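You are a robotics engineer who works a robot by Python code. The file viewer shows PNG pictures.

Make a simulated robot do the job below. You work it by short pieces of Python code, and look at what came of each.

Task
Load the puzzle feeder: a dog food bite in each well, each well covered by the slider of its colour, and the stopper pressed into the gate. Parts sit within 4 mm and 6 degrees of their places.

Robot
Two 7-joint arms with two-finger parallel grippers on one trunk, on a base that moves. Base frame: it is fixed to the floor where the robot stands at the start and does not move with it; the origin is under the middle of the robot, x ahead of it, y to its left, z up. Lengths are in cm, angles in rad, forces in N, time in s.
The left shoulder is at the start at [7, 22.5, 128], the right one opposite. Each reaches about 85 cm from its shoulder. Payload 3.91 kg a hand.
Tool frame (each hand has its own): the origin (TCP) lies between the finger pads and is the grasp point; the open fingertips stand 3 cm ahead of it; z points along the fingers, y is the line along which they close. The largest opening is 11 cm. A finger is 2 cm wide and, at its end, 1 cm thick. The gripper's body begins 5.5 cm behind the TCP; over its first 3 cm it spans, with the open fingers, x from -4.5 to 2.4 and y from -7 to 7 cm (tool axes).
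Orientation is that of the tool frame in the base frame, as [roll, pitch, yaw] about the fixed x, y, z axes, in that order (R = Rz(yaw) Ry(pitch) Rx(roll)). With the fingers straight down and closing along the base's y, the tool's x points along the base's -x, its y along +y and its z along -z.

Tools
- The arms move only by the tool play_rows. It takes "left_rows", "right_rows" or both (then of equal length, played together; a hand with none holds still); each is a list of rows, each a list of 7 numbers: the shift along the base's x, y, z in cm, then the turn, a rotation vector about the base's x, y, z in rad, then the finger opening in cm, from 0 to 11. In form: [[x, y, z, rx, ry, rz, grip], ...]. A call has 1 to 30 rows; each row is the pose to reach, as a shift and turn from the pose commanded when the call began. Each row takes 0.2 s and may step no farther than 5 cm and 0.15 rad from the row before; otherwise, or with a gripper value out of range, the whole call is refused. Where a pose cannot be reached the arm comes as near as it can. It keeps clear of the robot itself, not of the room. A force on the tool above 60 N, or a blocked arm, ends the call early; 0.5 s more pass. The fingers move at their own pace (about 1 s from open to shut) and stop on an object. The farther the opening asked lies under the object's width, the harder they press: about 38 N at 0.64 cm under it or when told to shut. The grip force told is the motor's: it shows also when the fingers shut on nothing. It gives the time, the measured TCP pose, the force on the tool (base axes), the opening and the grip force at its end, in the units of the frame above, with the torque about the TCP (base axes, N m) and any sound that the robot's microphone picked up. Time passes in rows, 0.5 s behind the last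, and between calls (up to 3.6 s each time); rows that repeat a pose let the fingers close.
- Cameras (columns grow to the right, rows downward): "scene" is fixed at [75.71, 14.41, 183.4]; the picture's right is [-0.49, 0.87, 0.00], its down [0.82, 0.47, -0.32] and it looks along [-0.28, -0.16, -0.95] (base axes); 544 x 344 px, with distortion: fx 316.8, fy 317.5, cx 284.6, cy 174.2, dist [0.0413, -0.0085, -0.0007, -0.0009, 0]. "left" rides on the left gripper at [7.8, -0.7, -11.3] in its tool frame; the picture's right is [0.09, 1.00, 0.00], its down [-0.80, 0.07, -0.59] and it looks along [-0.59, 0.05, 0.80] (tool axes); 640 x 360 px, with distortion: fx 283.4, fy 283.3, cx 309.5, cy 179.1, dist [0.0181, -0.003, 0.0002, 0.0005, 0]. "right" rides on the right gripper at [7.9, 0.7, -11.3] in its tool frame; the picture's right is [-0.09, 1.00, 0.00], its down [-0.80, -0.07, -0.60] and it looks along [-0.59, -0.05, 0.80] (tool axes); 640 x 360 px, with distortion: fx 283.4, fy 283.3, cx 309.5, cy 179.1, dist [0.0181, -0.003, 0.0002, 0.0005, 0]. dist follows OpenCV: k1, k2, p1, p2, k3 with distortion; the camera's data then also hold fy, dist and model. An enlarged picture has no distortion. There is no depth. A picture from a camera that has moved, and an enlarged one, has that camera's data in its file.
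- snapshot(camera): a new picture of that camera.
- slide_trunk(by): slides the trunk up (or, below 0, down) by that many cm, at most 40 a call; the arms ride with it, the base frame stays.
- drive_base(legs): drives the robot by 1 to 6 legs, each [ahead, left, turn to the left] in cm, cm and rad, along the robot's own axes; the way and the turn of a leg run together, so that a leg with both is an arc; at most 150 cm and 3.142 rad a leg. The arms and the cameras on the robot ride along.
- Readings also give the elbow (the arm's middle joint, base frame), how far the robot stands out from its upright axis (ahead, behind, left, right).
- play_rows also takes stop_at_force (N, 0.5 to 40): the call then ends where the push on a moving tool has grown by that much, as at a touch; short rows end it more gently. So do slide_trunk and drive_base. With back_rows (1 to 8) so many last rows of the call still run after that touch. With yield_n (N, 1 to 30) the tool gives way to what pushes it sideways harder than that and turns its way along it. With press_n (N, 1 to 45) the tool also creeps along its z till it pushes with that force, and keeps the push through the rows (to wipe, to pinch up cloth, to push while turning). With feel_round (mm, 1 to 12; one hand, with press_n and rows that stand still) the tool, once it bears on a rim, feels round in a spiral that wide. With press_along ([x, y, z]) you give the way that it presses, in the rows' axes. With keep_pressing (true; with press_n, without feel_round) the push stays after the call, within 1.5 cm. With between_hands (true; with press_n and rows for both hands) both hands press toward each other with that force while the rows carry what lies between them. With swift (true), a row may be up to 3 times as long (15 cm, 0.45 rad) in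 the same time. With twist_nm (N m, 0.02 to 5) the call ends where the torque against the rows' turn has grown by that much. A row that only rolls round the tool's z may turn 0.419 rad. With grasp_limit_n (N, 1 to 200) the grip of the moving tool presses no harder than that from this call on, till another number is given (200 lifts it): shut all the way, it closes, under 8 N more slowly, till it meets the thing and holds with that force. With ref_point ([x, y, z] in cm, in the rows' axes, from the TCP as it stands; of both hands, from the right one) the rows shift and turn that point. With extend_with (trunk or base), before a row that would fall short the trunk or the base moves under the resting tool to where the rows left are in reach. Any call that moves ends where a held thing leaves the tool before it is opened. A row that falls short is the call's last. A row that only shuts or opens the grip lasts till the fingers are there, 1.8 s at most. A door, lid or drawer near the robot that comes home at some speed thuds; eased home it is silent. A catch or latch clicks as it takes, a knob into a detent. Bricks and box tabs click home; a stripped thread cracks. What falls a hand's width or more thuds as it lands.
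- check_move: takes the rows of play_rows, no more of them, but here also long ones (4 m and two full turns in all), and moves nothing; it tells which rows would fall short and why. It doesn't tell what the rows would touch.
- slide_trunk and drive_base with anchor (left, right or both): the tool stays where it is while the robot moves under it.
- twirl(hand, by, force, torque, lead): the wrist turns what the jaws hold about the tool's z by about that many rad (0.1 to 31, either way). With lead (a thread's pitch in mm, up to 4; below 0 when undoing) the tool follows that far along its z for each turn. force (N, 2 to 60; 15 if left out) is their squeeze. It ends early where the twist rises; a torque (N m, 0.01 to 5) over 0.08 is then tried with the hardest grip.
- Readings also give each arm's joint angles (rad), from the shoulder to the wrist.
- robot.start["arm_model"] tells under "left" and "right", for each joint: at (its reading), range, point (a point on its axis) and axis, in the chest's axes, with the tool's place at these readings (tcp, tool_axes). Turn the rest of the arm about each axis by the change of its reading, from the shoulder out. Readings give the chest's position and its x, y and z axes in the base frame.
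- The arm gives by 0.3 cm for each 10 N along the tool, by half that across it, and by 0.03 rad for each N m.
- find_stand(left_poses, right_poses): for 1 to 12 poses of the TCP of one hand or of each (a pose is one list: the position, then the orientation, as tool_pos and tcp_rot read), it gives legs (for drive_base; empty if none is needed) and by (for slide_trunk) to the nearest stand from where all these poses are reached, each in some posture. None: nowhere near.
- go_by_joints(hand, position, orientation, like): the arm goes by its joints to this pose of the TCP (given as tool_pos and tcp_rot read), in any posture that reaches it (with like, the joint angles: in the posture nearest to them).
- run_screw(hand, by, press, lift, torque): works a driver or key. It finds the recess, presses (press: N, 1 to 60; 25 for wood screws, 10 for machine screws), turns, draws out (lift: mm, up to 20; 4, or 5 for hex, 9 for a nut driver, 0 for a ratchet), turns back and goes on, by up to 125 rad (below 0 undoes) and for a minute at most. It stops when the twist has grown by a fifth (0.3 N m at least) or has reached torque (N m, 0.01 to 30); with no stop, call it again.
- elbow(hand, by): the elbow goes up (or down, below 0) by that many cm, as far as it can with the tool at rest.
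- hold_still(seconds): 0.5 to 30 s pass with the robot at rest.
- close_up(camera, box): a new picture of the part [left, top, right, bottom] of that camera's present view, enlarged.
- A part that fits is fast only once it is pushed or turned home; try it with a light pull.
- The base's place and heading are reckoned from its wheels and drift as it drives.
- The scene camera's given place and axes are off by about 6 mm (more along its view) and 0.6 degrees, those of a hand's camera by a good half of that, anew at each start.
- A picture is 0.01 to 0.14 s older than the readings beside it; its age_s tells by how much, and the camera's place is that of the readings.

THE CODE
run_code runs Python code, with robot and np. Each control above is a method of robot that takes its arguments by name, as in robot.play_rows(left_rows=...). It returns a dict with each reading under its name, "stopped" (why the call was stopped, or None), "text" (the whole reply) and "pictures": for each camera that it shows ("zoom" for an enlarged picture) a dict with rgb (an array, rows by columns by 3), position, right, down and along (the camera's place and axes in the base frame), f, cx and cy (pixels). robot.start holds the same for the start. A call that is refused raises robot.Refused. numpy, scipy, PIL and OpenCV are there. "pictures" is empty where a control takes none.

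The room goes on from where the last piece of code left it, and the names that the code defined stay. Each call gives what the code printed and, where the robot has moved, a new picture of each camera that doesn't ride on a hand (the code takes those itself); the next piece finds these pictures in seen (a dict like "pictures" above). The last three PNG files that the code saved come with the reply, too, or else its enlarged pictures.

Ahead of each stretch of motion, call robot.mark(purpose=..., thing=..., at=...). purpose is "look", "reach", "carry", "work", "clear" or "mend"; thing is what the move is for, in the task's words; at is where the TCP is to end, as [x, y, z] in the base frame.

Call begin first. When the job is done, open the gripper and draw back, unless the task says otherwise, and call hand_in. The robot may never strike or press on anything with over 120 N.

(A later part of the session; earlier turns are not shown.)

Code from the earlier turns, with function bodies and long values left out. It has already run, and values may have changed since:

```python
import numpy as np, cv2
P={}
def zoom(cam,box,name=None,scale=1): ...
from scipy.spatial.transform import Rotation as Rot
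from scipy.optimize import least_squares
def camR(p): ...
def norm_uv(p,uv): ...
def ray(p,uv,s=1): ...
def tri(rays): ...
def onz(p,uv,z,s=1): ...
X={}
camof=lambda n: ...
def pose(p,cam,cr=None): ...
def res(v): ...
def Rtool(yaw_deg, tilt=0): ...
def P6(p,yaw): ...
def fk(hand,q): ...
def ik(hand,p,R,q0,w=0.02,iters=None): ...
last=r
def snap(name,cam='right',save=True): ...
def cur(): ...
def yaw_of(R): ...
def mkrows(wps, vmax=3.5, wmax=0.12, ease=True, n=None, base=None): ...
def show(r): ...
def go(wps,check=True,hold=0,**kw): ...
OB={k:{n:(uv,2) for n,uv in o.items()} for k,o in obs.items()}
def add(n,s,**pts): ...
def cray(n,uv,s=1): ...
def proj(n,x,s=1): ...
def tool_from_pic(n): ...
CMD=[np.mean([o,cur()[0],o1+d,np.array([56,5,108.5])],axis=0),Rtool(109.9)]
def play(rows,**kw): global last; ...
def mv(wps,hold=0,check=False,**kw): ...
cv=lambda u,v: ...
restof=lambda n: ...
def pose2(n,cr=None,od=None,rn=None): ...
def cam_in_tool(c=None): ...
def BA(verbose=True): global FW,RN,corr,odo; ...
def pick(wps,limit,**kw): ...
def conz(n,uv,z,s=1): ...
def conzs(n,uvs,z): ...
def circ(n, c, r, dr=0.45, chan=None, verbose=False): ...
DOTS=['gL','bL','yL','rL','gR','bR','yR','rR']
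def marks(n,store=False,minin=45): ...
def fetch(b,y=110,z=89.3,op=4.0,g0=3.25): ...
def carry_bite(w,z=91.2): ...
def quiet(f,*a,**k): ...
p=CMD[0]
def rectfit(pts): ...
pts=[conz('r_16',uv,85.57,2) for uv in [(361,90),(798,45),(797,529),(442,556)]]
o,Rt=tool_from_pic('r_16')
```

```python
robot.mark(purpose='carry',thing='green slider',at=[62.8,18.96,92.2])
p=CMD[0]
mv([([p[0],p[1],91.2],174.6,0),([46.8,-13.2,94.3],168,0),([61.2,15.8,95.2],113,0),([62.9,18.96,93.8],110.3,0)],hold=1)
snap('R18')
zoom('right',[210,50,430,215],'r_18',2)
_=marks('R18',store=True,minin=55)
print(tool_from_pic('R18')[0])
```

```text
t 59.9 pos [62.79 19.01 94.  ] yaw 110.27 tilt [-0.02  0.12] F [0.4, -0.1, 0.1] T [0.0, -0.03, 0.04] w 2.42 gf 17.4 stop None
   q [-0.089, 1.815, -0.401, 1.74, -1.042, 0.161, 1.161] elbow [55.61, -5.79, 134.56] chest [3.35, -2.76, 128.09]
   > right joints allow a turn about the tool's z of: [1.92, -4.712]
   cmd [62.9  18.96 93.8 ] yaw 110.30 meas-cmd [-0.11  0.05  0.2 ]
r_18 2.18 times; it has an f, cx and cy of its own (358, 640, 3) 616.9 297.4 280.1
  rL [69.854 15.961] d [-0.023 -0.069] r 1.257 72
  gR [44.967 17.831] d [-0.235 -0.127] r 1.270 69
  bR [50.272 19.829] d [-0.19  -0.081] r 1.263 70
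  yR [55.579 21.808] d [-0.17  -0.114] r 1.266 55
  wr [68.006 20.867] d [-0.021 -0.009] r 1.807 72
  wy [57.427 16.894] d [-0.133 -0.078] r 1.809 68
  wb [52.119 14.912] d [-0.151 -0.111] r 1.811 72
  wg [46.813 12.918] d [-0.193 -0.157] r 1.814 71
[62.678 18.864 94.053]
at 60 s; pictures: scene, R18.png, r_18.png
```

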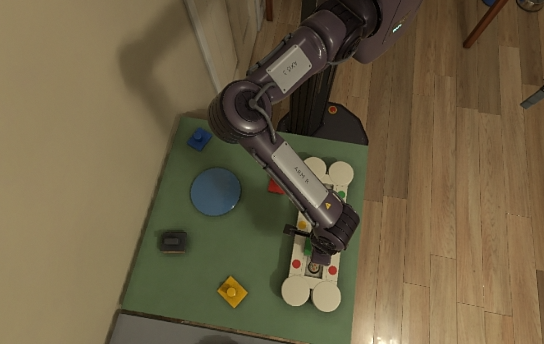

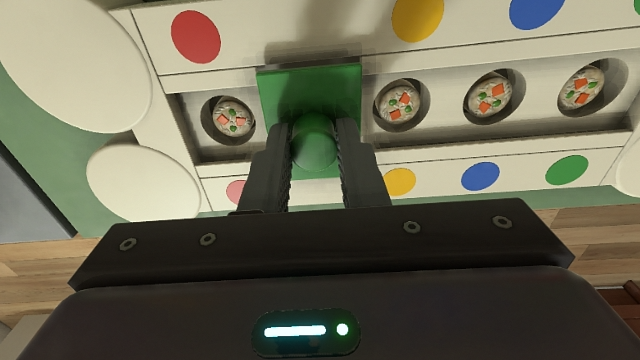

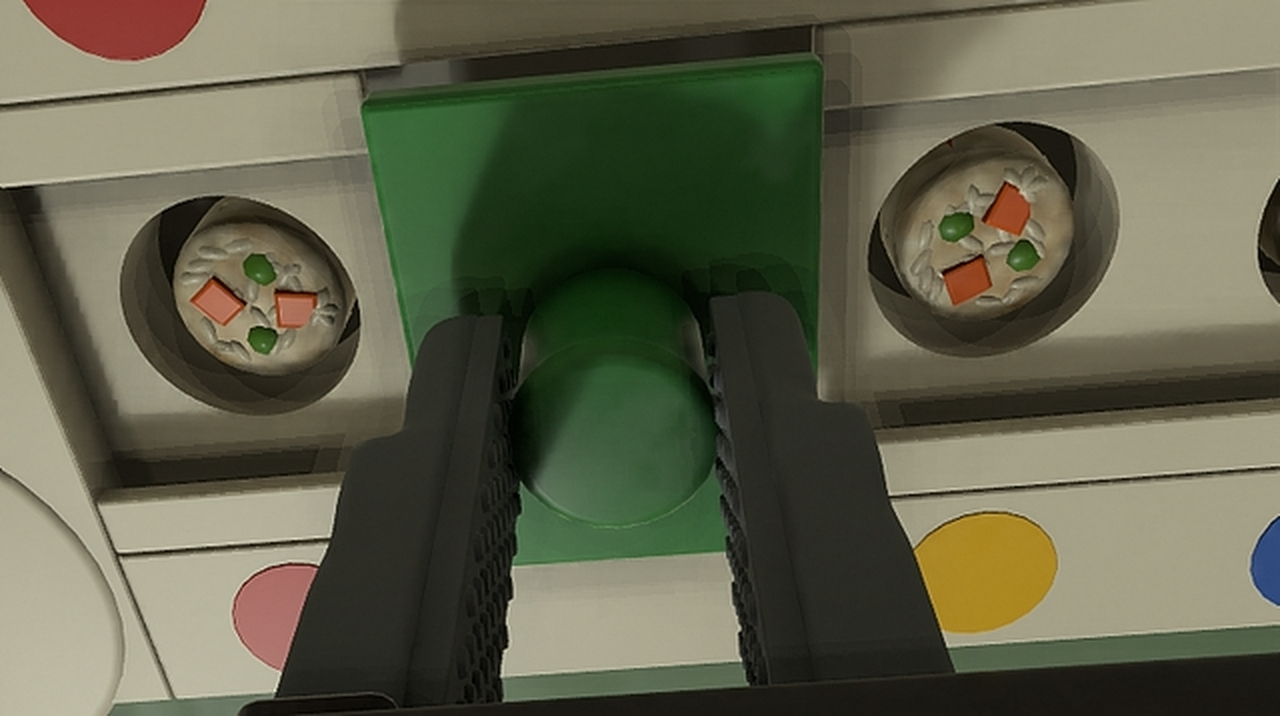

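```python
zoom('right',[245,45,375,118],'r_18a',2)
zoom('right',[260,140,370,202],'r_18b',2)
BA(verbose=False)
for k in DOTS+['hole','wr','wy','wb','wg','g1','g2','g3','g4']: print(k,X[k])
```

```text
r_18a 4.93 times; it has an f, cx and cy of its own (358, 640, 3) 1397.1 317.5 658.9
r_18b 5.78 times; it has an f, cx and cy of its own (358, 640, 3) 1639.1 288.2 225.9
cost 46.026851266261744 corr {'scene': array([ 0.022, -0.012,  0.183, -0.002,  0.005, -0.005]), 'left': array([-0.035,  0.037, -0.541, -0.001,  0.002,  0.003]), 'right': array([-0.098,  0.245,  0.179,  0.001, -0.007, -0.   ])} odo [ 0.09  -0.025  0.006] fw [0.982 3.01  0.117] finger res [-0.347  0.269  0.404  0.565  0.401  0.195 -0.42  -0.599  0.303 -0.237 -0.331  0.02 ]
  rest [ 33.1  -33.74 132.23] [ 0.013  0.004  0.035  0.    -0.    -0.   ]
  rest [ 42.1   12.59 124.31] [-0.01  -0.005  0.022  0.001 -0.    -0.   ]
  rest [ 43.44  21.51 132.36] [-0.044 -0.044  0.003 -0.001  0.001  0.001]
  rest [ 49.3    5.59 102.59] [-0.035 -0.124  0.05  -0.    -0.    -0.   ]
  rest [ 52.79 -17.92 103.54] [ 0.037  0.033 -0.016  0.002 -0.    -0.002]
  rest [ 54.21   7.65 102.65] [ 0.005 -0.03  -0.023 -0.     0.     0.001]
  rest [ 57.83  -2.79 120.01] [-0.003  0.018 -0.047 -0.     0.001  0.   ]
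  rest [ 59.66   9.29 102.51] [ 0.005  0.026  0.011  0.    -0.     0.   ]
  rest [ 64.8   11.22 105.35] [ 0.007  0.085 -0.095  0.    -0.    -0.001]
  rest [ 68.41 -20.71 104.82] [-0.032  0.     0.001 -0.     0.    -0.   ]
  rest [ 69.88  13.22 104.7 ] [ 0.028  0.027 -0.014  0.    -0.001  0.   ]
  rest [ 70.03  13.27 102.3 ] [ 0.027 -0.025  0.054 -0.     0.    -0.   ]
rms {'R11': 0.14, 'R14': 0.22, 'R18': 0.23, 'R5': 0.2, 'R6': 0.19, 'R8': 0.1, 'l_gate': 0.36, 'l_parts': 0.81, 'l_top': 0.29, 'r_1': 1.38, 'r_16': 0.72, 'r_16b': 0.11, 'r_16r': 0.73, 'r_2': 0.31, 'r_2b': 0.49, 'r_2c': 0.68, 'r_3a': 0.08, 'r_3b': 0.08, 'r_3g': 0.15, 'r_3s': 0.03, 'r_3y': 0.11, 'r_feed': 0.55, 'r_parts': 0.51, 's_gate': 0.43, 's_parts': 0.69, 's_stop': 0.5, 's_top': 0.19}
  big yR r_1 [ 0.39  -3.603]
gL [48.811  8.153 89.103]
bL [54.062 10.113 89.097]
yL [59.319 12.073 89.091]
rL [69.827 15.998 89.092]
gR [45.16  17.909 89.093]
bR [50.419 19.869 89.089]
yR [55.69  21.851 89.09 ]
rR [66.185 25.739 89.089]
hole [62.76  18.917 87.992]
wr [67.996 20.851 87.998]
wy [57.505 16.949 87.985]
wb [52.233 14.988 87.98 ]
wg [46.967 13.033 87.981]
g1 [61.27  14.62  89.077]
g2 [58.85  21.208 89.101]
g3 [64.207 23.261 89.09 ]
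g4 [66.638 16.649 89.083]
at 60 s; pictures: r_18a.png, r_18b.png
```

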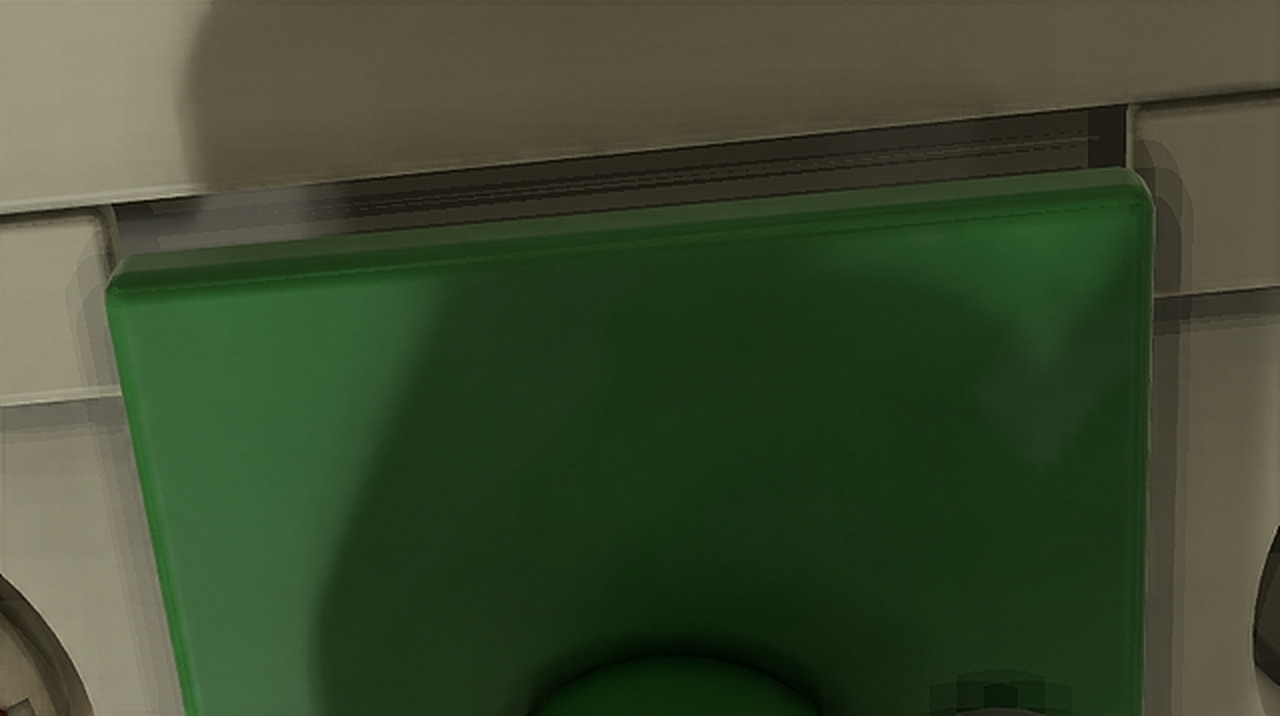

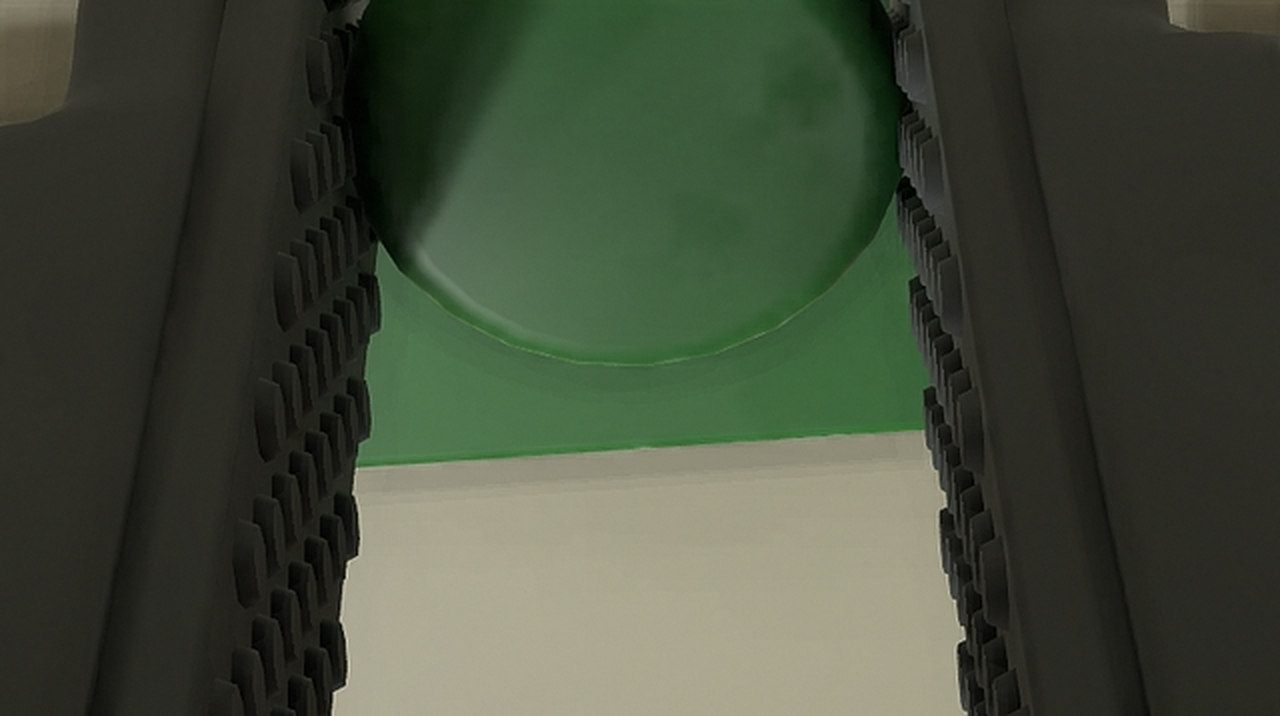

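```python
MOD={'hole':(0,0,-1.1),'wr':(5.6,0,-1.1),'wy':(-5.6,0,-1.1),'wb':(-11.2,0,-1.1),'wg':(-16.8,0,-1.1)}
for c_,u_ in dict(r=5.6,y=-5.6,b=-11.2,g=-16.8).items(): MOD[c_+'L']=(u_,-5.2,0);MOD[c_+'R']=(u_,5.2,0)
ks=list(MOD); A=np.array([MOD[k] for k in ks]);B=np.array([X[k] for k in ks])
Rf,_=Rot.align_vectors(B-B.mean(0),A-A.mean(0)); tf=B.mean(0)-Rf.apply(A.mean(0))
print(Rf.as_euler('xyz',degrees=True),tf,np.abs(Rf.apply(A)+tf-B).max(0))
FTH=Rf.as_euler('xyz')[2]; FR=Rot.from_euler('z',FTH).as_matrix(); FT0=tf.copy()
for k in ['g1','g2','g3','g4']: print(k,FR.T@(X[k]-FT0))
def feeder_cam(n,minin=50):
    # camera pose in the feeder frame from the dots and wells seen in raw picture n
    m=quiet(marks,n,minin=minin); ks=list(m)
    uv=np.array([proj(n,m[k][0])[0] for k in ks]); mm=norm_uv(P[n],uv); A=np.array([MOD[k] for k in ks],float)
    o,R=pose2(n); o0=FR.T@(o-FT0); R0=FR.T@R
    def f(v):
        q=(A-(o0+v[:3]))@(Rot.from_rotvec(v[3:]).as_matrix()@R0)
        return np.r_[((q[:,:2]/q[:,2:]-mm)*283/0.12).ravel(),v[:3]/[0.5,0.5,0.12],v[3:]/[0.003,0.003,0.02]]
    s=least_squares(f,np.zeros(6),loss='soft_l1'); v=s.x
    print('pnp',ks,'rms %.2f'%np.sqrt((s.fun[:-6]**2).mean()),v)
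    return o0+v[:3],Rot.from_rotvec(v[3:]).as_matrix()@R0
def fz(cam,n,uv,z,s=2):
    o,R=cam; m=norm_uv(P[n],(np.array(uv,float)+0.5)/s-0.5)[0]; d=R@np.r_[m,1]; return o+d*(z-o[2])/d[2]
def tool_in_feeder(cam):
    t,Rc=cam_in_tool(); Rt=cam[1]@Rc.T; return cam[0]-Rt@t,Rt
cam=feeder_cam('R18'); o,Rt=tool_in_feeder(cam); print('tool',o,yaw_of(Rot.from_matrix(Rt)),np.degrees(Rt[:2,2]))
print('gate',fz(cam,'r_18a',(115,204),0),fz(cam,'r_18a',(1127,104),0))
o17=tool_from_pic('R17')[0];print('grasp z',o17[2],last['right_tool_pos'])
for zt_ in (1.1,1.2,1.3,1.4):
    print(zt_,'near bottom',fz(cam,'r_18a',(140,255),zt_-0.55)[:2],fz(cam,'r_18a',(1115,169),zt_-0.55)[:2],'left',fz(cam,'r_18a',(108,310),zt_-0.05)[:2],fz(cam,'r_18a',(184,710),zt_-0.05)[:2],'right',fz(cam,'r_18a',(1154,220),zt_-0.05)[:2],fz(cam,'r_18a',(1143,710),zt_-0.05)[:2],'far',fz(cam,'r_18b',(362,467),zt_-0.04)[:2],fz(cam,'r_18b',(920,430),zt_-0.04)[:2])
```

```text
[-0.033 -0.003 20.44 ] [62.742 18.906 89.091] [0.033 0.028 0.01 ]
g1 [-2.876 -3.503 -0.014]
g2 [-2.843  3.516  0.01 ]
g3 [ 2.894  3.569 -0.001]
g4 [ 2.863 -3.476 -0.008]
pnp ['rL', 'gR', 'bR', 'wr', 'wy', 'wb', 'wg'] rms 0.34 [-0.024  0.029 -0.031 -0.001 -0.    -0.001]
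tool [-0.042  0.079  4.83 ] 89.84900553393183 [-0.044  0.13 ]
gate [ 2.755 -3.561  0.   ] [-2.83  -3.562  0.   ]
grasp z 89.10522850271585 [62.79, 19.01, 94.0]
1.1 near bottom [ 2.56  -3.422] [-2.694 -3.376] left [ 2.684 -3.29 ] [ 2.715 -1.008] right [-2.831 -3.235] [-2.809 -0.496] far [1.766 3.578] [-1.433  3.605]
1.2 near bottom [ 2.539 -3.448] [-2.681 -3.402] left [ 2.662 -3.318] [ 2.693 -1.052] right [-2.816 -3.264] [-2.794 -0.543] far [1.75  3.504] [-1.427  3.531]
1.3 near bottom [ 2.519 -3.475] [-2.668 -3.429] left [ 2.64  -3.346] [ 2.671 -1.095] right [-2.802 -3.292] [-2.78  -0.589] far [1.734 3.431] [-1.422  3.458]
1.4 near bottom [ 2.498 -3.501] [-2.654 -3.455] left [ 2.618 -3.374] [ 2.649 -1.138] right [-2.787 -3.321] [-2.765 -0.636] far [1.718 3.357] [-1.417  3.384]
at 60 s; pictures: none, as the robot has not moved
```

```python
Uv=FR[:2,0].copy();Vv=FR[:2,1].copy()
def duv(du,dv,dz=0): return np.r_[du*Uv+dv*Vv,dz]
def step(seq,g,**kw):
    # seq: (du,dv,dz,dyaw_deg) from the commanded pose
    rows=[list(duv(a,b,c))+[0,0,float(np.radians(d)),g] for a,b,c,d in seq]
    return rows,play(rows,**kw)
c0=CMD[0].copy(); y0=yaw_of(CMD[1])
rows,r=step([(0.07,0,-0.2,0.5),(0.07,0,-0.5,0.5),(0.07,0,-0.8,0.5),(0.07,0,-1.1,0.5),(0.07,0,-1.4,0.5),(0.07,0,-1.65,0.5),(0.07,0,-1.8,0.5),(0.07,0,-1.9,0.5)],0,stop_at_force=3)
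snap('R19')
zoom('right',[210,50,430,215],'r_19',2)
zoom('right',[245,45,375,118],'r_19a',2)
cam=feeder_cam('R19'); o,Rt=tool_in_feeder(cam); print('tool',o,yaw_of(Rot.from_matrix(Rt)),np.degrees(Rt[:2,2]))
```

```text
CMD reset to reading
t 61.4 pos [62.87 19.02 93.15] yaw 110.79 tilt [-0.16  0.  ] F [0.4, 0.2, 0.5] T [0.01, -0.01, 0.0] w 2.42 gf 17.2 stop stopped in row 5 (right hand): the force on the tool changed by as much as was asked; the commanded pose now lies on the row's line, as far along as the tool got
   q [-0.115, 1.791, -0.38, 1.719, -1.045, 0.145, 1.136] elbow [55.63, -5.71, 133.77] chest [3.36, -2.76, 128.09]
   > right joints allow a turn about the tool's z of: [1.92, -4.712]
   > stopped in row 5 (right hand): the force on the tool changed by as much as was asked; the commanded pose now lies on the row's line, as far along as the tool got
   cmd [62.87 19.02 93.15] yaw 110.30 meas-cmd [0. 0. 0.]
r_19 2.18 times; it has an f, cx and cy of its own (358, 640, 3) 616.9 297.4 280.1
r_19a 4.93 times; it has an f, cx and cy of its own (358, 640, 3) 1397.1 317.5 658.9
pnp ['rL', 'gR', 'bR', 'wr', 'wy', 'wb', 'wg'] rms 0.49 [ 0.038  0.045 -0.13  -0.    -0.001 -0.   ]
tool [ 0.115 -0.009  4.034] 90.32570511867766 [-0.153  0.051]
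at 61 s; pictures: scene, R19.png, r_19.png, r_19a.png
```

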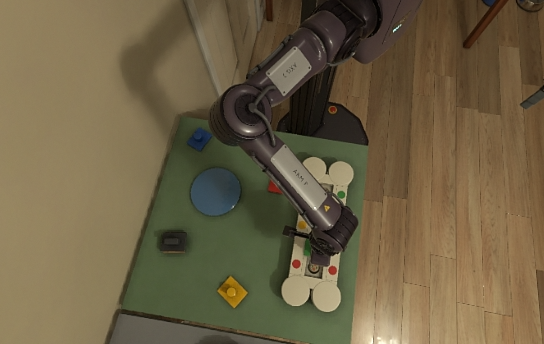

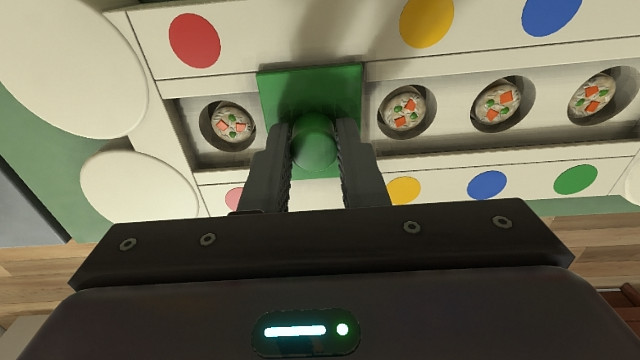

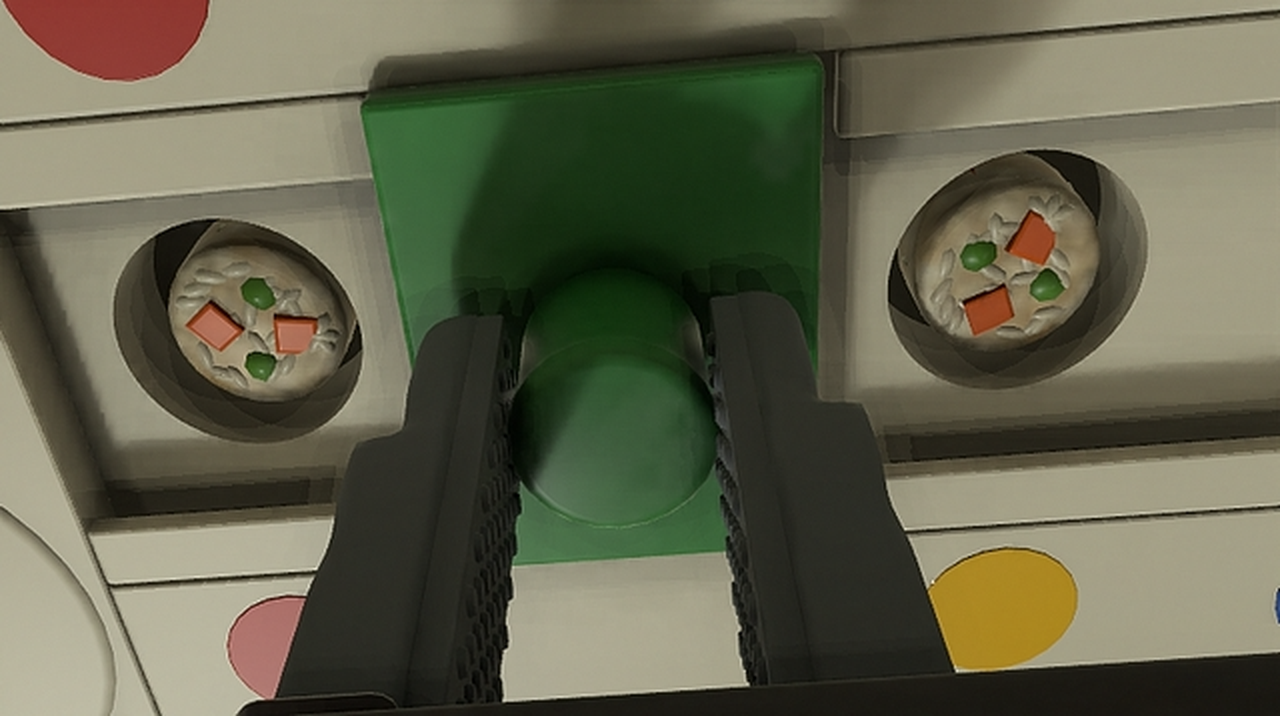

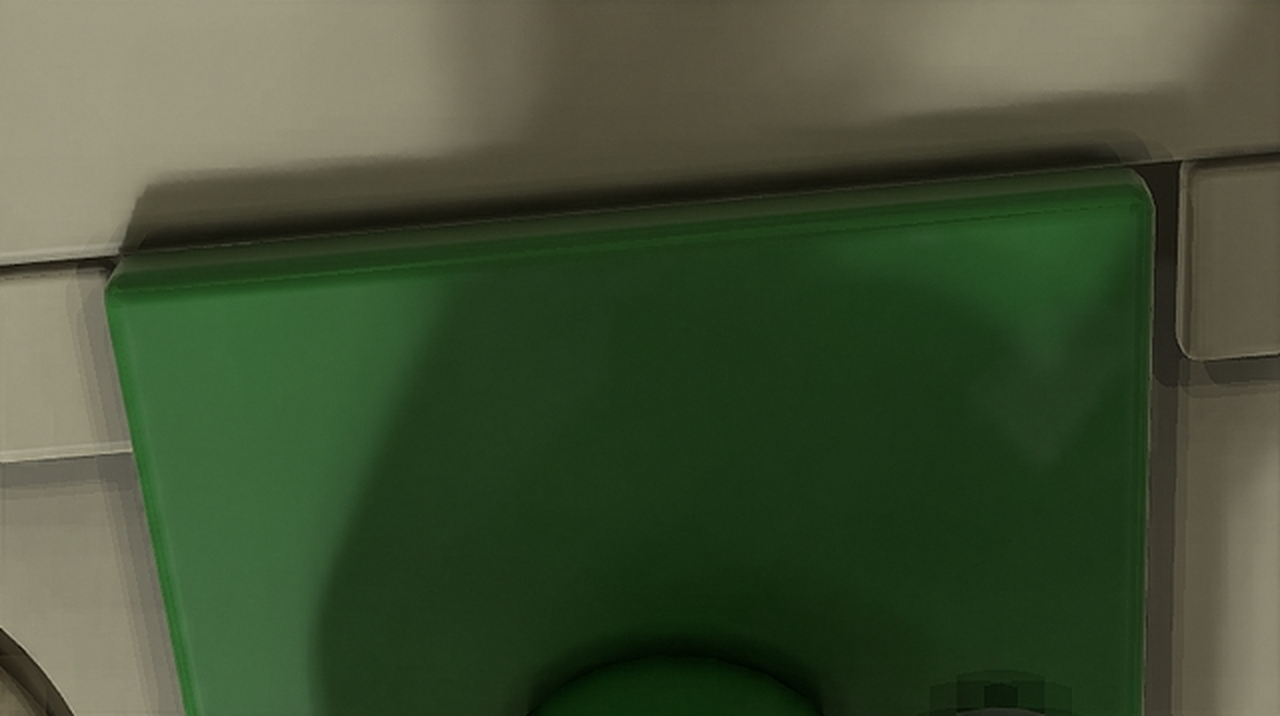

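```python
print('gate',fz(cam,'r_19a',(20,264),0),fz(cam,'r_19a',(1182,161),0),fz(cam,'r_19a',(1182,345),-0.1))
for zt_ in (0.5,0.55,0.6):
    print(zt_,'near bottom',fz(cam,'r_19a',(140,254),zt_-0.55)[:2],fz(cam,'r_19a',(1115,168),zt_-0.55)[:2],'left',fz(cam,'r_19a',(108,310),zt_-0.05)[:2],fz(cam,'r_19a',(184,710),zt_-0.05)[:2],'right',fz(cam,'r_19a',(1154,220),zt_-0.05)[:2],fz(cam,'r_19a',(1143,710),zt_-0.05)[:2],'far',fz(cam,'r_18b',(362,467),zt_-0.04)[:2],fz(cam,'r_18b',(920,430),zt_-0.04)[:2])
print('far seam',fz(cam,'r_19',(115,586),0),fz(cam,'r_19',(320,574),0),fz(cam,'r_19',(905,530),0),fz(cam,'r_19',(1270,507),0))
print('near seam',fz(cam,'r_19',(5,125),0),fz(cam,'r_19',(350,94),0),fz(cam,'r_19',(850,50),0),fz(cam,'r_19',(1270,12),0))
```

```text
gate [ 3.337 -3.568  0.   ] [-2.832 -3.564  0.   ] [-2.875 -2.575 -0.1  ]
0.5 near bottom [ 2.698 -3.551] [-2.49  -3.546] left [ 2.82  -3.416] [ 2.832 -1.165] right [-2.625 -3.404] [-2.625 -0.701] far [1.856 3.349] [-1.299  3.354]
0.55 near bottom [ 2.688 -3.564] [-2.483 -3.559] left [ 2.809 -3.43 ] [ 2.821 -1.187] right [-2.617 -3.419] [-2.617 -0.724] far [1.849 3.313] [-1.296  3.317]
0.6 near bottom [ 2.678 -3.577] [-2.477 -3.572] left [ 2.798 -3.444] [ 2.81  -1.208] right [-2.61  -3.433] [-2.61  -0.747] far [1.841 3.276] [-1.293  3.281]
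far seam [ 8.238  3.547 -0.   ] [4.969 3.584 0.   ] [-4.066  3.503 -0.   ] [-9.469  3.536  0.   ]
near seam [ 7.318 -3.552  0.   ] [ 3.015 -3.554  0.   ] [-2.989 -3.547  0.   ] [-7.833 -3.553  0.   ]
at 61 s; pictures: none, as the robot has not moved
```

```python
CMD[1]=Rtool(110.8)
a,b=-0.10,0.12
rows,r=step([(a,b,0.03,0),(a,b,-0.05,0),(a,b,-0.3,0),(a,b,-0.6,0),(a,b,-0.85,0),(a,b,-1.0,0),(a,b,-1.1,0)],0,stop_at_force=3)
snap('R20',save=False)
zoom('right',[210,50,430,215],'r_20',2)
cam=feeder_cam('R20'); o,Rt=tool_in_feeder(cam); print('tool',o,yaw_of(Rot.from_matrix(Rt)),np.degrees(Rt[:2,2]))
```

```text
CMD reset to reading
t 63.3 pos [62.78 19.17 92.08] yaw 110.79 tilt [-0.27 -0.04] F [0.4, 0.2, 0.1] T [-0.02, 0.01, 0.03] w 2.42 gf 17.5 stop stopped in row 7 (right hand): the force on the tool changed by as much as was asked; the commanded pose now lies on the row's line, as far along as the tool got
   q [-0.145, 1.758, -0.351, 1.705, -1.052, 0.12, 1.124] elbow [55.95, -5.59, 132.7] chest [3.37, -2.75, 128.08]
   > right joints allow a turn about the tool's z of: [1.92, -4.712]
   > stopped in row 7 (right hand): the force on the tool changed by as much as was asked; the commanded pose now lies on the row's line, as far along as the tool got
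   cmd [62.78 19.17 92.08] yaw 110.80 meas-cmd [0. 0. 0.]
r_20 2.18 times; it has an f, cx and cy of its own (358, 640, 3) 616.9 297.4 280.1
pnp ['rL', 'gR', 'wr', 'wy', 'wb'] rms 0.40 [-0.065 -0.006 -0.1    0.001 -0.001  0.001]
tool [0.053 0.093 3.074] 90.32333447046796 [-0.187  0.053]
at 63 s; pictures: scene, r_20.png
```

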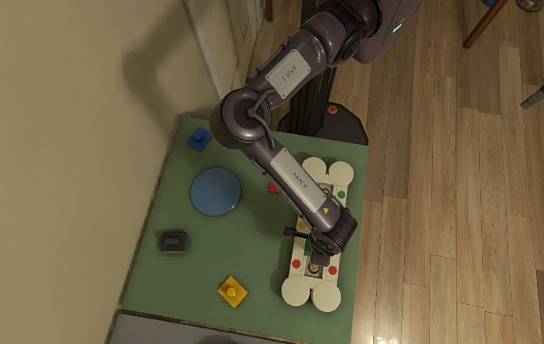

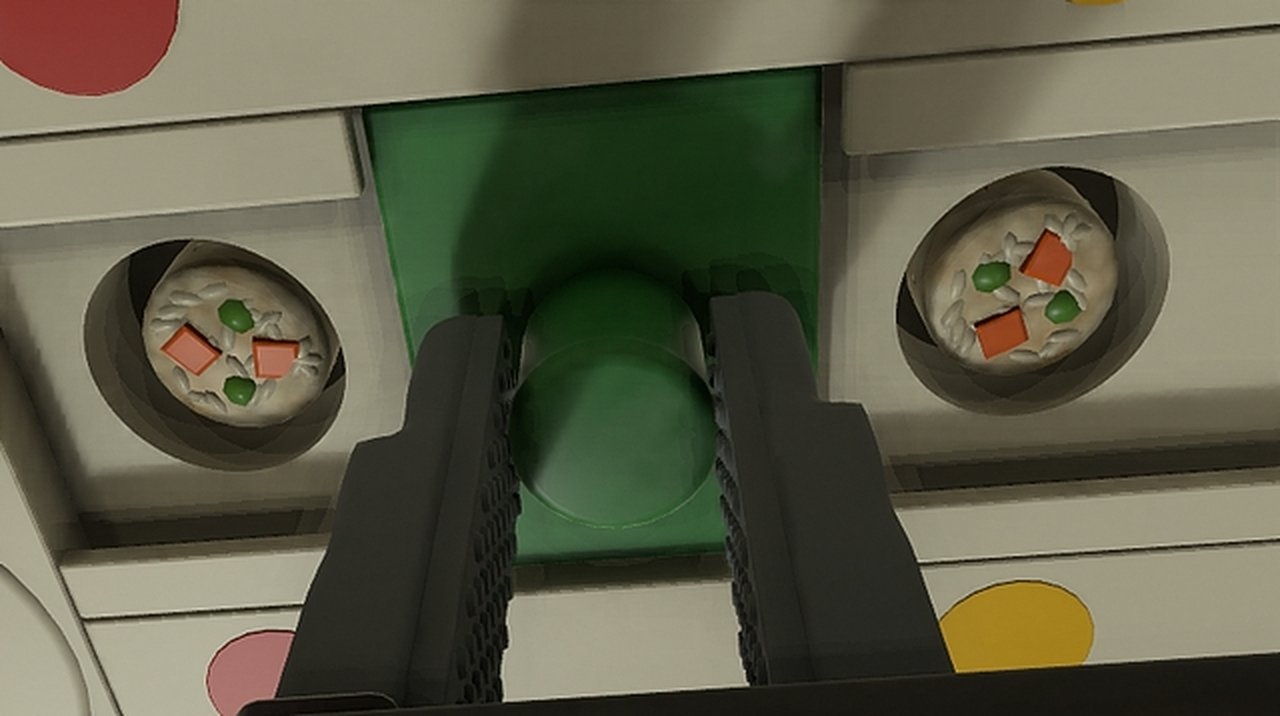

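```python
def slide(du,g=2.8,dv=0.0,F=6):
    n=int(np.ceil(abs(du)/0.62)) ; n=min(max(n,4),27)
    t=np.arange(1,n+1)/n; s=0.7*t+0.3*(3*t**2-2*t**3)
    seq=[(0,0,0,0)]*2+[(du*x,dv*x,0.04*min(1,4*x),0) for x in s]
    rows=[list(duv(a,b,c))+[0,0,0,g] for a,b,c,d in seq]
    c=robot.check_move(right_rows=rows)['text']
    if not c.startswith('every row is in reach'): print('check:',c); return None
    return play(rows,stop_at_force=F)
robot.mark(purpose='work',thing='green slider',at=list(map(float,CMD[0]+duv(-17,0))))
slide(-16.95,dv=-0.05)
snap('R21')
zoom('right',[170,30,450,215],'r_21',2)
cam=feeder_cam('R21'); o,Rt=tool_in_feeder(cam); print('tool',o,yaw_of(Rot.from_matrix(Rt)),np.degrees(Rt[:2,2]))
```

```text
t 71.7 pos [47.08 13.07 92.15] yaw 110.79 tilt [-0.14 -0.05] F [-0.6, -0.7, 0.2] T [0.04, 0.02, -0.01] w 2.79 gf 0.0 stop None
   q [0.042, 1.953, -0.705, 2.316, -0.829, -0.113, 1.531] elbow [54.18, -6.68, 138.0] chest [3.34, -2.73, 127.99]
   > right joints allow a turn about the tool's z of: [1.396, -4.712]
   cmd [46.915 13.204 92.12 ] yaw 110.80 meas-cmd [ 0.165 -0.134  0.03 ]
r_21 1.94 times; it has an f, cx and cy of its own (358, 640, 3) 550.7 319.1 288.5
pnp ['gL', 'bL', 'yL', 'gR', 'hole', 'wy', 'wb'] rms 0.69 [-0.037 -0.026  0.004  0.001  0.001  0.   ]
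tool [-16.861   0.057   3.056] 90.38417665515772 [-0.229 -0.037]
at 72 s; pictures: scene, R21.png, r_21.png
```

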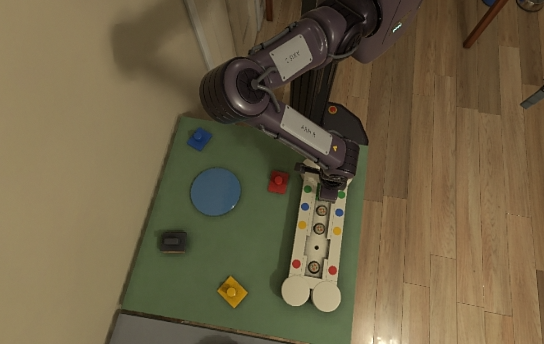

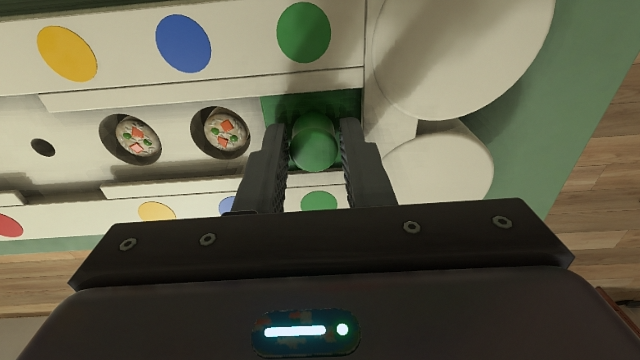

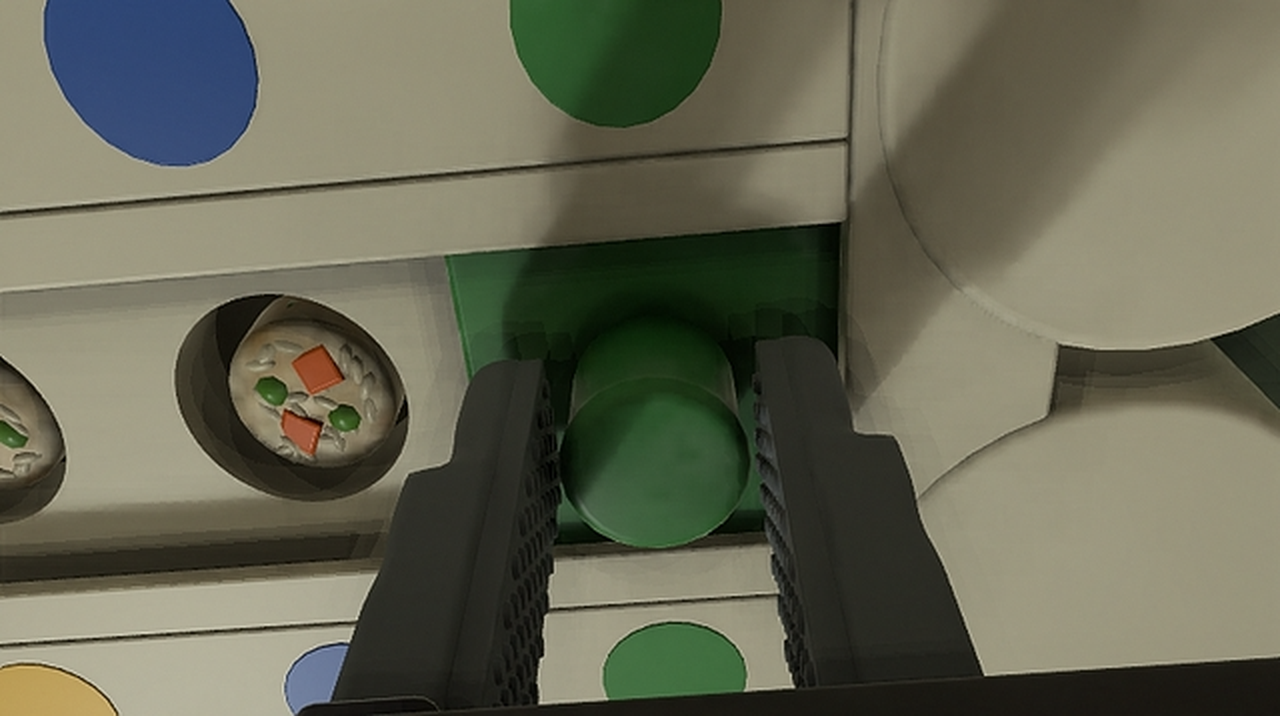

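```python
print('edge',fz(cam,'r_21',(447,262),-0.55),fz(cam,'r_21',(469,372),-0.55),'endwall',fz(cam,'r_21',(847,220),0),fz(cam,'r_21',(838,230),-0.55))
print('knob',fz(cam,'r_21',(561,462),1.55),fz(cam,'r_21',(750,455),1.55))
for k in ['blA','blB','blC','blD','blK','redA','redB','redC','redD','redK','yA','yD','yK','stC']: print(k,X[k])
print(rectfit([X['bl'+c] for c in 'ABCD']),rectfit([X['red'+c] for c in 'ABCD']))
```

```text
edge [-14.158  -2.223  -0.55 ] [-14.168  -0.546  -0.55 ] endwall [-19.597  -2.532   0.   ] [-19.565  -2.214  -0.55 ]
knob [-15.612  -0.117   1.55 ] [-18.144  -0.012   1.55 ]
blA [ 47.212 -34.46   85.643]
blB [ 47.385 -29.117  85.636]
blC [ 54.268 -29.325  85.641]
blD [ 54.052 -34.722  85.637]
blK [ 50.723 -31.931  87.926]
redA [48.007 -4.967 85.675]
redB [46.292  0.074 85.581]
redC [52.896  2.305 85.633]
redD [54.569 -2.799 85.629]
redK [50.431 -1.362 87.935]
yA [82.085  1.037 85.632]
yD [87.339 -0.011 85.634]
yK [85.516  3.906 87.937]
stC [ 82.979 -14.197  87.099]
(array([ 50.729, -31.906]), array([5.346, 6.887, 5.401, 6.846]), array([ 88.15,  -1.73, -92.29, 177.81])) (array([50.441, -1.347]), array([5.324, 6.971, 5.371, 6.911]), array([ 108.79,   18.66,  -71.85, -161.72]))
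at 72 s; pictures: none, as the robot has not moved
```

```python
def fetch_slider(k,yaw,z=89.15,op=4.0,zt=95.0,g0=3.3,exec_=True,limit=20,zh=92.0):
    p=CMD[0]; y0=yaw_of(CMD[1]); b=np.array(k,float); d=b-p[:2]; d/=np.linalg.norm(d)
    wps=[([p[0],p[1],p[2]+2.0],y0,g0),(list(p[:2]+2.5*d)+[zt],y0+0.05*(yaw-y0),op),(list(b-3*d)+[zt-0.8],y0+0.95*(yaw-y0),op),(list(b)+[zh],yaw,op)]
    rows=[[0,0,0.1,0,0,0,g0]]+mkrows(wps,base=(CMD[0],CMD[1]),ease=True); e=np.array(rows[-1])
    rows+=[list(e+[0,0,f*(z-zh),0,0,0,0]) for f in (0.4,0.75,1)]
    c=robot.check_move(right_rows=rows)['text']; print(len(rows),c)
    if not c.startswith('every row is in reach') or not exec_: return rows
    return play(rows+[rows[-1],rows[-1][:6]+[0.0]],grasp_limit_n=limit)
CMD[0]=CMD[0]+np.array([0.1,-0.1,0.03])
robot.mark(purpose='reach',thing='blue slider',at=[50.75,-31.92,89.15])
r=fetch_slider([50.78,-31.92],177.8)
snap('R22')
zoom('right',[210,50,430,215],'r_22',2)
```

```text
22 every row is in reach
t 78.1 pos [ 50.44 -31.96  89.25] yaw 177.71 tilt [-0.06 -0.15] F [0.2, -0.1, 0.6] T [0.01, -0.03, 0.0] w 2.39 gf 18.8 stop None
   q [0.007, 1.782, -2.51, 1.766, 0.908, 0.093, -0.351] elbow [55.27, -9.49, 133.32] chest [3.39, -2.78, 127.81]
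   > right joints allow a turn about the tool's z of: [3.316, -2.618]
   cmd [ 50.78 -31.92  89.15] yaw 177.80 meas-cmd [-0.34 -0.04  0.1 ]
r_22 2.18 times; it has an f, cx and cy of its own (358, 640, 3) 616.9 297.4 280.1
at 78 s; pictures: scene, R22.png, r_22.png
```

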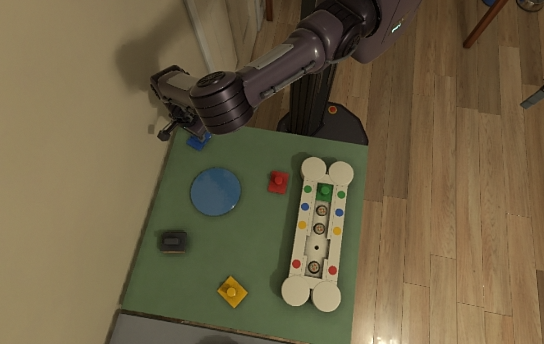

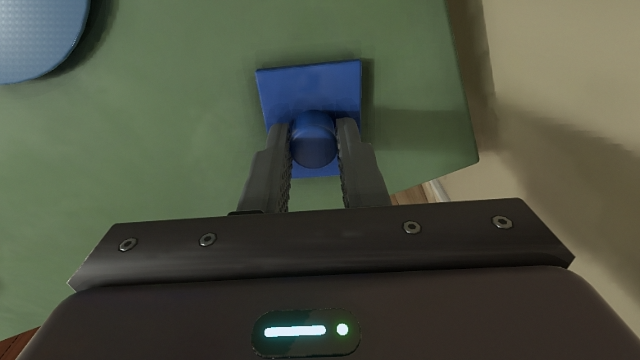

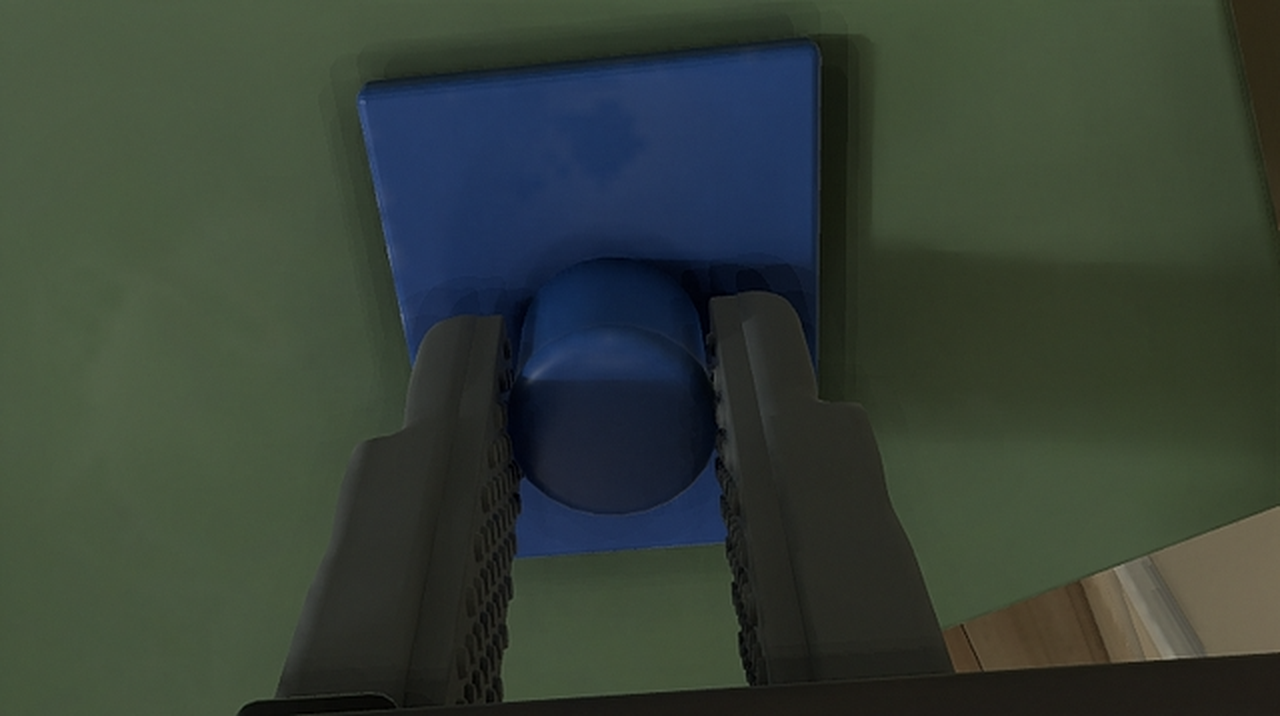

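```python
def to_gate(tgt,yaw,z=93.5,zt=95.3):
    p=CMD[0]; y0=yaw_of(CMD[1]); b=np.array(tgt,float); d=b-p[:2]; d/=np.linalg.norm(d)
    wps=[([p[0],p[1],p[2]+2.0],y0,0),(list(p[:2]+3*d)+[zt-0.6],y0+0.06*(yaw-y0),0),(list(b-3*d)+[zt+0.2],y0+0.95*(yaw-y0),0),(list(b)+[z+1.0],yaw,0)]
    rows=mkrows(wps,base=(CMD[0],CMD[1]),ease=True); e=np.array(rows[-1])
    rows+=[list(e+[0,0,dz,0,0,0,0]) for dz in (-0.5,-0.85,-1.0)]
    c=robot.check_move(right_rows=rows)['text']; print(len(rows),c)
    if not c.startswith('every row is in reach'): return None
    return play(rows)
def look_gate(i):
    global cam
    snap('R%d'%i,save=False)
    zoom('right',[210,50,430,215],'r_%d'%i,2)
    zoom('right',[245,45,375,118],'r_%da'%i,2)
    cam=feeder_cam('R%d'%i); o,Rt=tool_in_feeder(cam); print('tool',o,yaw_of(Rot.from_matrix(Rt)),np.degrees(Rt[:2,2]))
robot.mark(purpose='carry',thing='blue slider',at=[62.8,19.2,92.1])
to_gate([62.98,19.24],110.05)
look_gate(23)
```

```text
24 every row is in reach
t 83.4 pos [62.93 19.26 93.48] yaw 110.10 tilt [0.11 0.29] F [-0.6, 0.1, -0.1] T [0.0, -0.03, 0.02] w 2.39 gf 19.0 stop None
   q [-0.489, 2.229, -0.447, 1.801, -0.469, 0.361, 1.464] elbow [52.04, 2.61, 142.83] chest [3.41, -2.6, 128.05]
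   > right joints allow a turn about the tool's z of: [1.92, -4.712]
   cmd [62.98 19.24 93.5 ] yaw 110.05 meas-cmd [-0.05  0.02 -0.02]
r_23 2.18 times; it has an f, cx and cy of its own (358, 640, 3) 616.9 297.4 280.1
r_23a 4.93 times; it has an f, cx and cy of its own (358, 640, 3) 1397.1 317.5 658.9
pnp ['rL', 'gR', 'bR', 'yR', 'wr', 'wy', 'wb'] rms 0.56 [ 0.008  0.084 -0.122  0.001 -0.003 -0.002]
tool [0.139 0.201 4.454] 89.68126068822446 [0.274 0.246]
at 83 s; pictures: scene, r_23.png, r_23a.png
```

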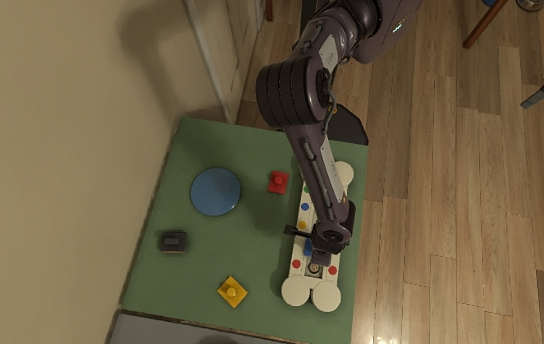

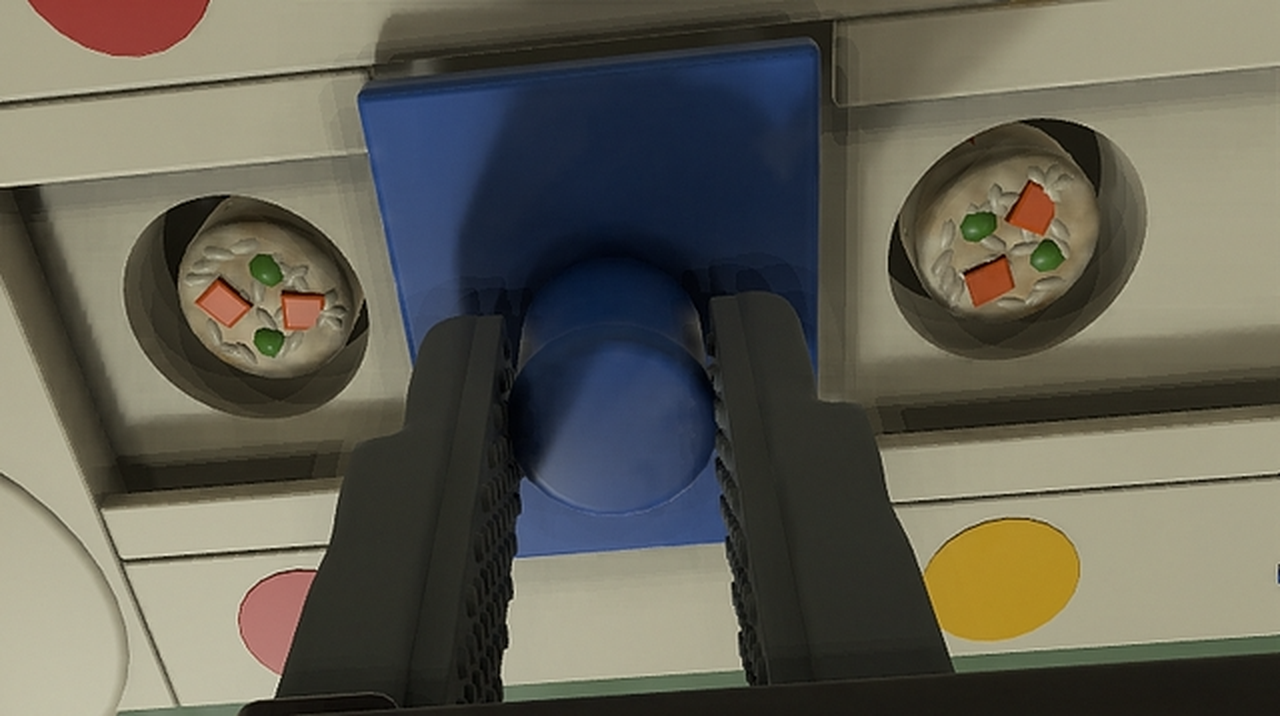

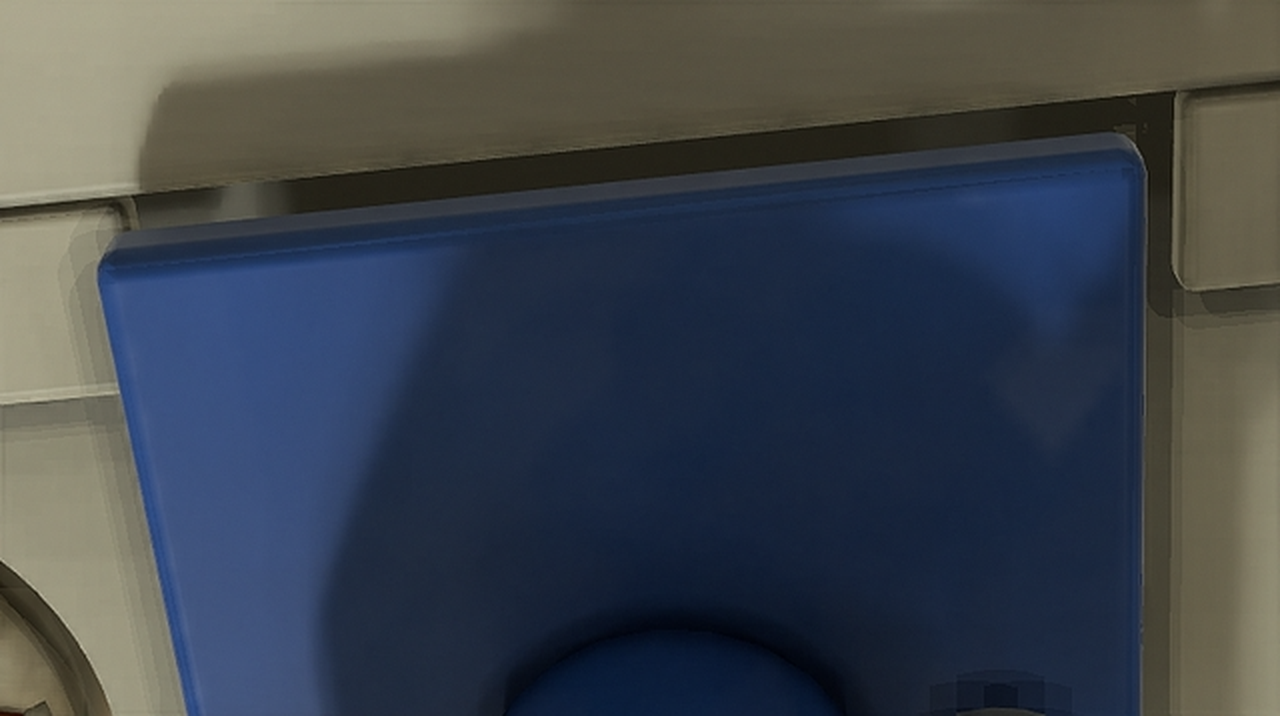

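```python
def slider_meas(na,n,near,left,right,far,zs,th=0.55):
    for z in zs:
        N=[fz(cam,na,p,z-th) for p in near];L=[fz(cam,na,p,z-0.05) for p in left];Rr=[fz(cam,na,p,z-0.05) for p in right];F=[fz(cam,n,p,z-0.04) for p in far]
        a=[np.degrees(np.arctan((N[0][1]-N[1][1])/(N[0][0]-N[1][0]))),np.degrees(np.arctan((F[0][1]-F[1][1])/(F[0][0]-F[1][0]))),-np.degrees(np.arctan((L[1][0]-L[0][0])/(L[1][1]-L[0][1]))),-np.degrees(np.arctan((Rr[1][0]-Rr[0][0])/(Rr[1][1]-Rr[0][1])))]
        ya=np.radians(np.average(a,weights=[3,1,1,1]))
        ul=np.mean([p[0]+p[1]*ya for p in L]);ur=np.mean([p[0]+p[1]*ya for p in Rr]);vn=np.mean([p[1]-p[0]*ya for p in N]);vf=np.mean([p[1]-p[0]*ya for p in F])
        print('ztop %.2f  u %.3f (w %.3f)  v %.3f (l %.3f) near %.3f  yaw %.2f'%(z,(ul+ur)/2,ul-ur,(vn+vf)/2,vf-vn,vn,np.degrees(ya)),np.round(a,2))
print('gate',fz(cam,'r_23a',(137,196),0),fz(cam,'r_23a',(1174,91),0))
slider_meas('r_23a','r_23',[(135,231),(1105,133)],[(100,290),(188,710)],[(1145,190),(1143,710)],[(520,557),(720,543)],(0.85,0.9,0.95,1.0))
```

```text
gate [ 2.746 -3.558  0.   ] [-2.827 -3.562 -0.   ]
ztop 0.85  u 0.141 (w 5.446)  v 0.001 (l 6.921) near -3.459  yaw 0.08 [ 0.07 -0.19  0.09  0.37]
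ztop 0.90  u 0.139 (w 5.428)  v -0.024 (l 6.897) near -3.472  yaw 0.08 [ 0.07 -0.19  0.09  0.37]
ztop 0.95  u 0.137 (w 5.410)  v -0.048 (l 6.873) near -3.485  yaw 0.08 [ 0.07 -0.19  0.09  0.37]
ztop 1.00  u 0.135 (w 5.392)  v -0.073 (l 6.850) near -3.498  yaw 0.08 [ 0.07 -0.19  0.09  0.37]
at 83 s; pictures: none, as the robot has not moved
```

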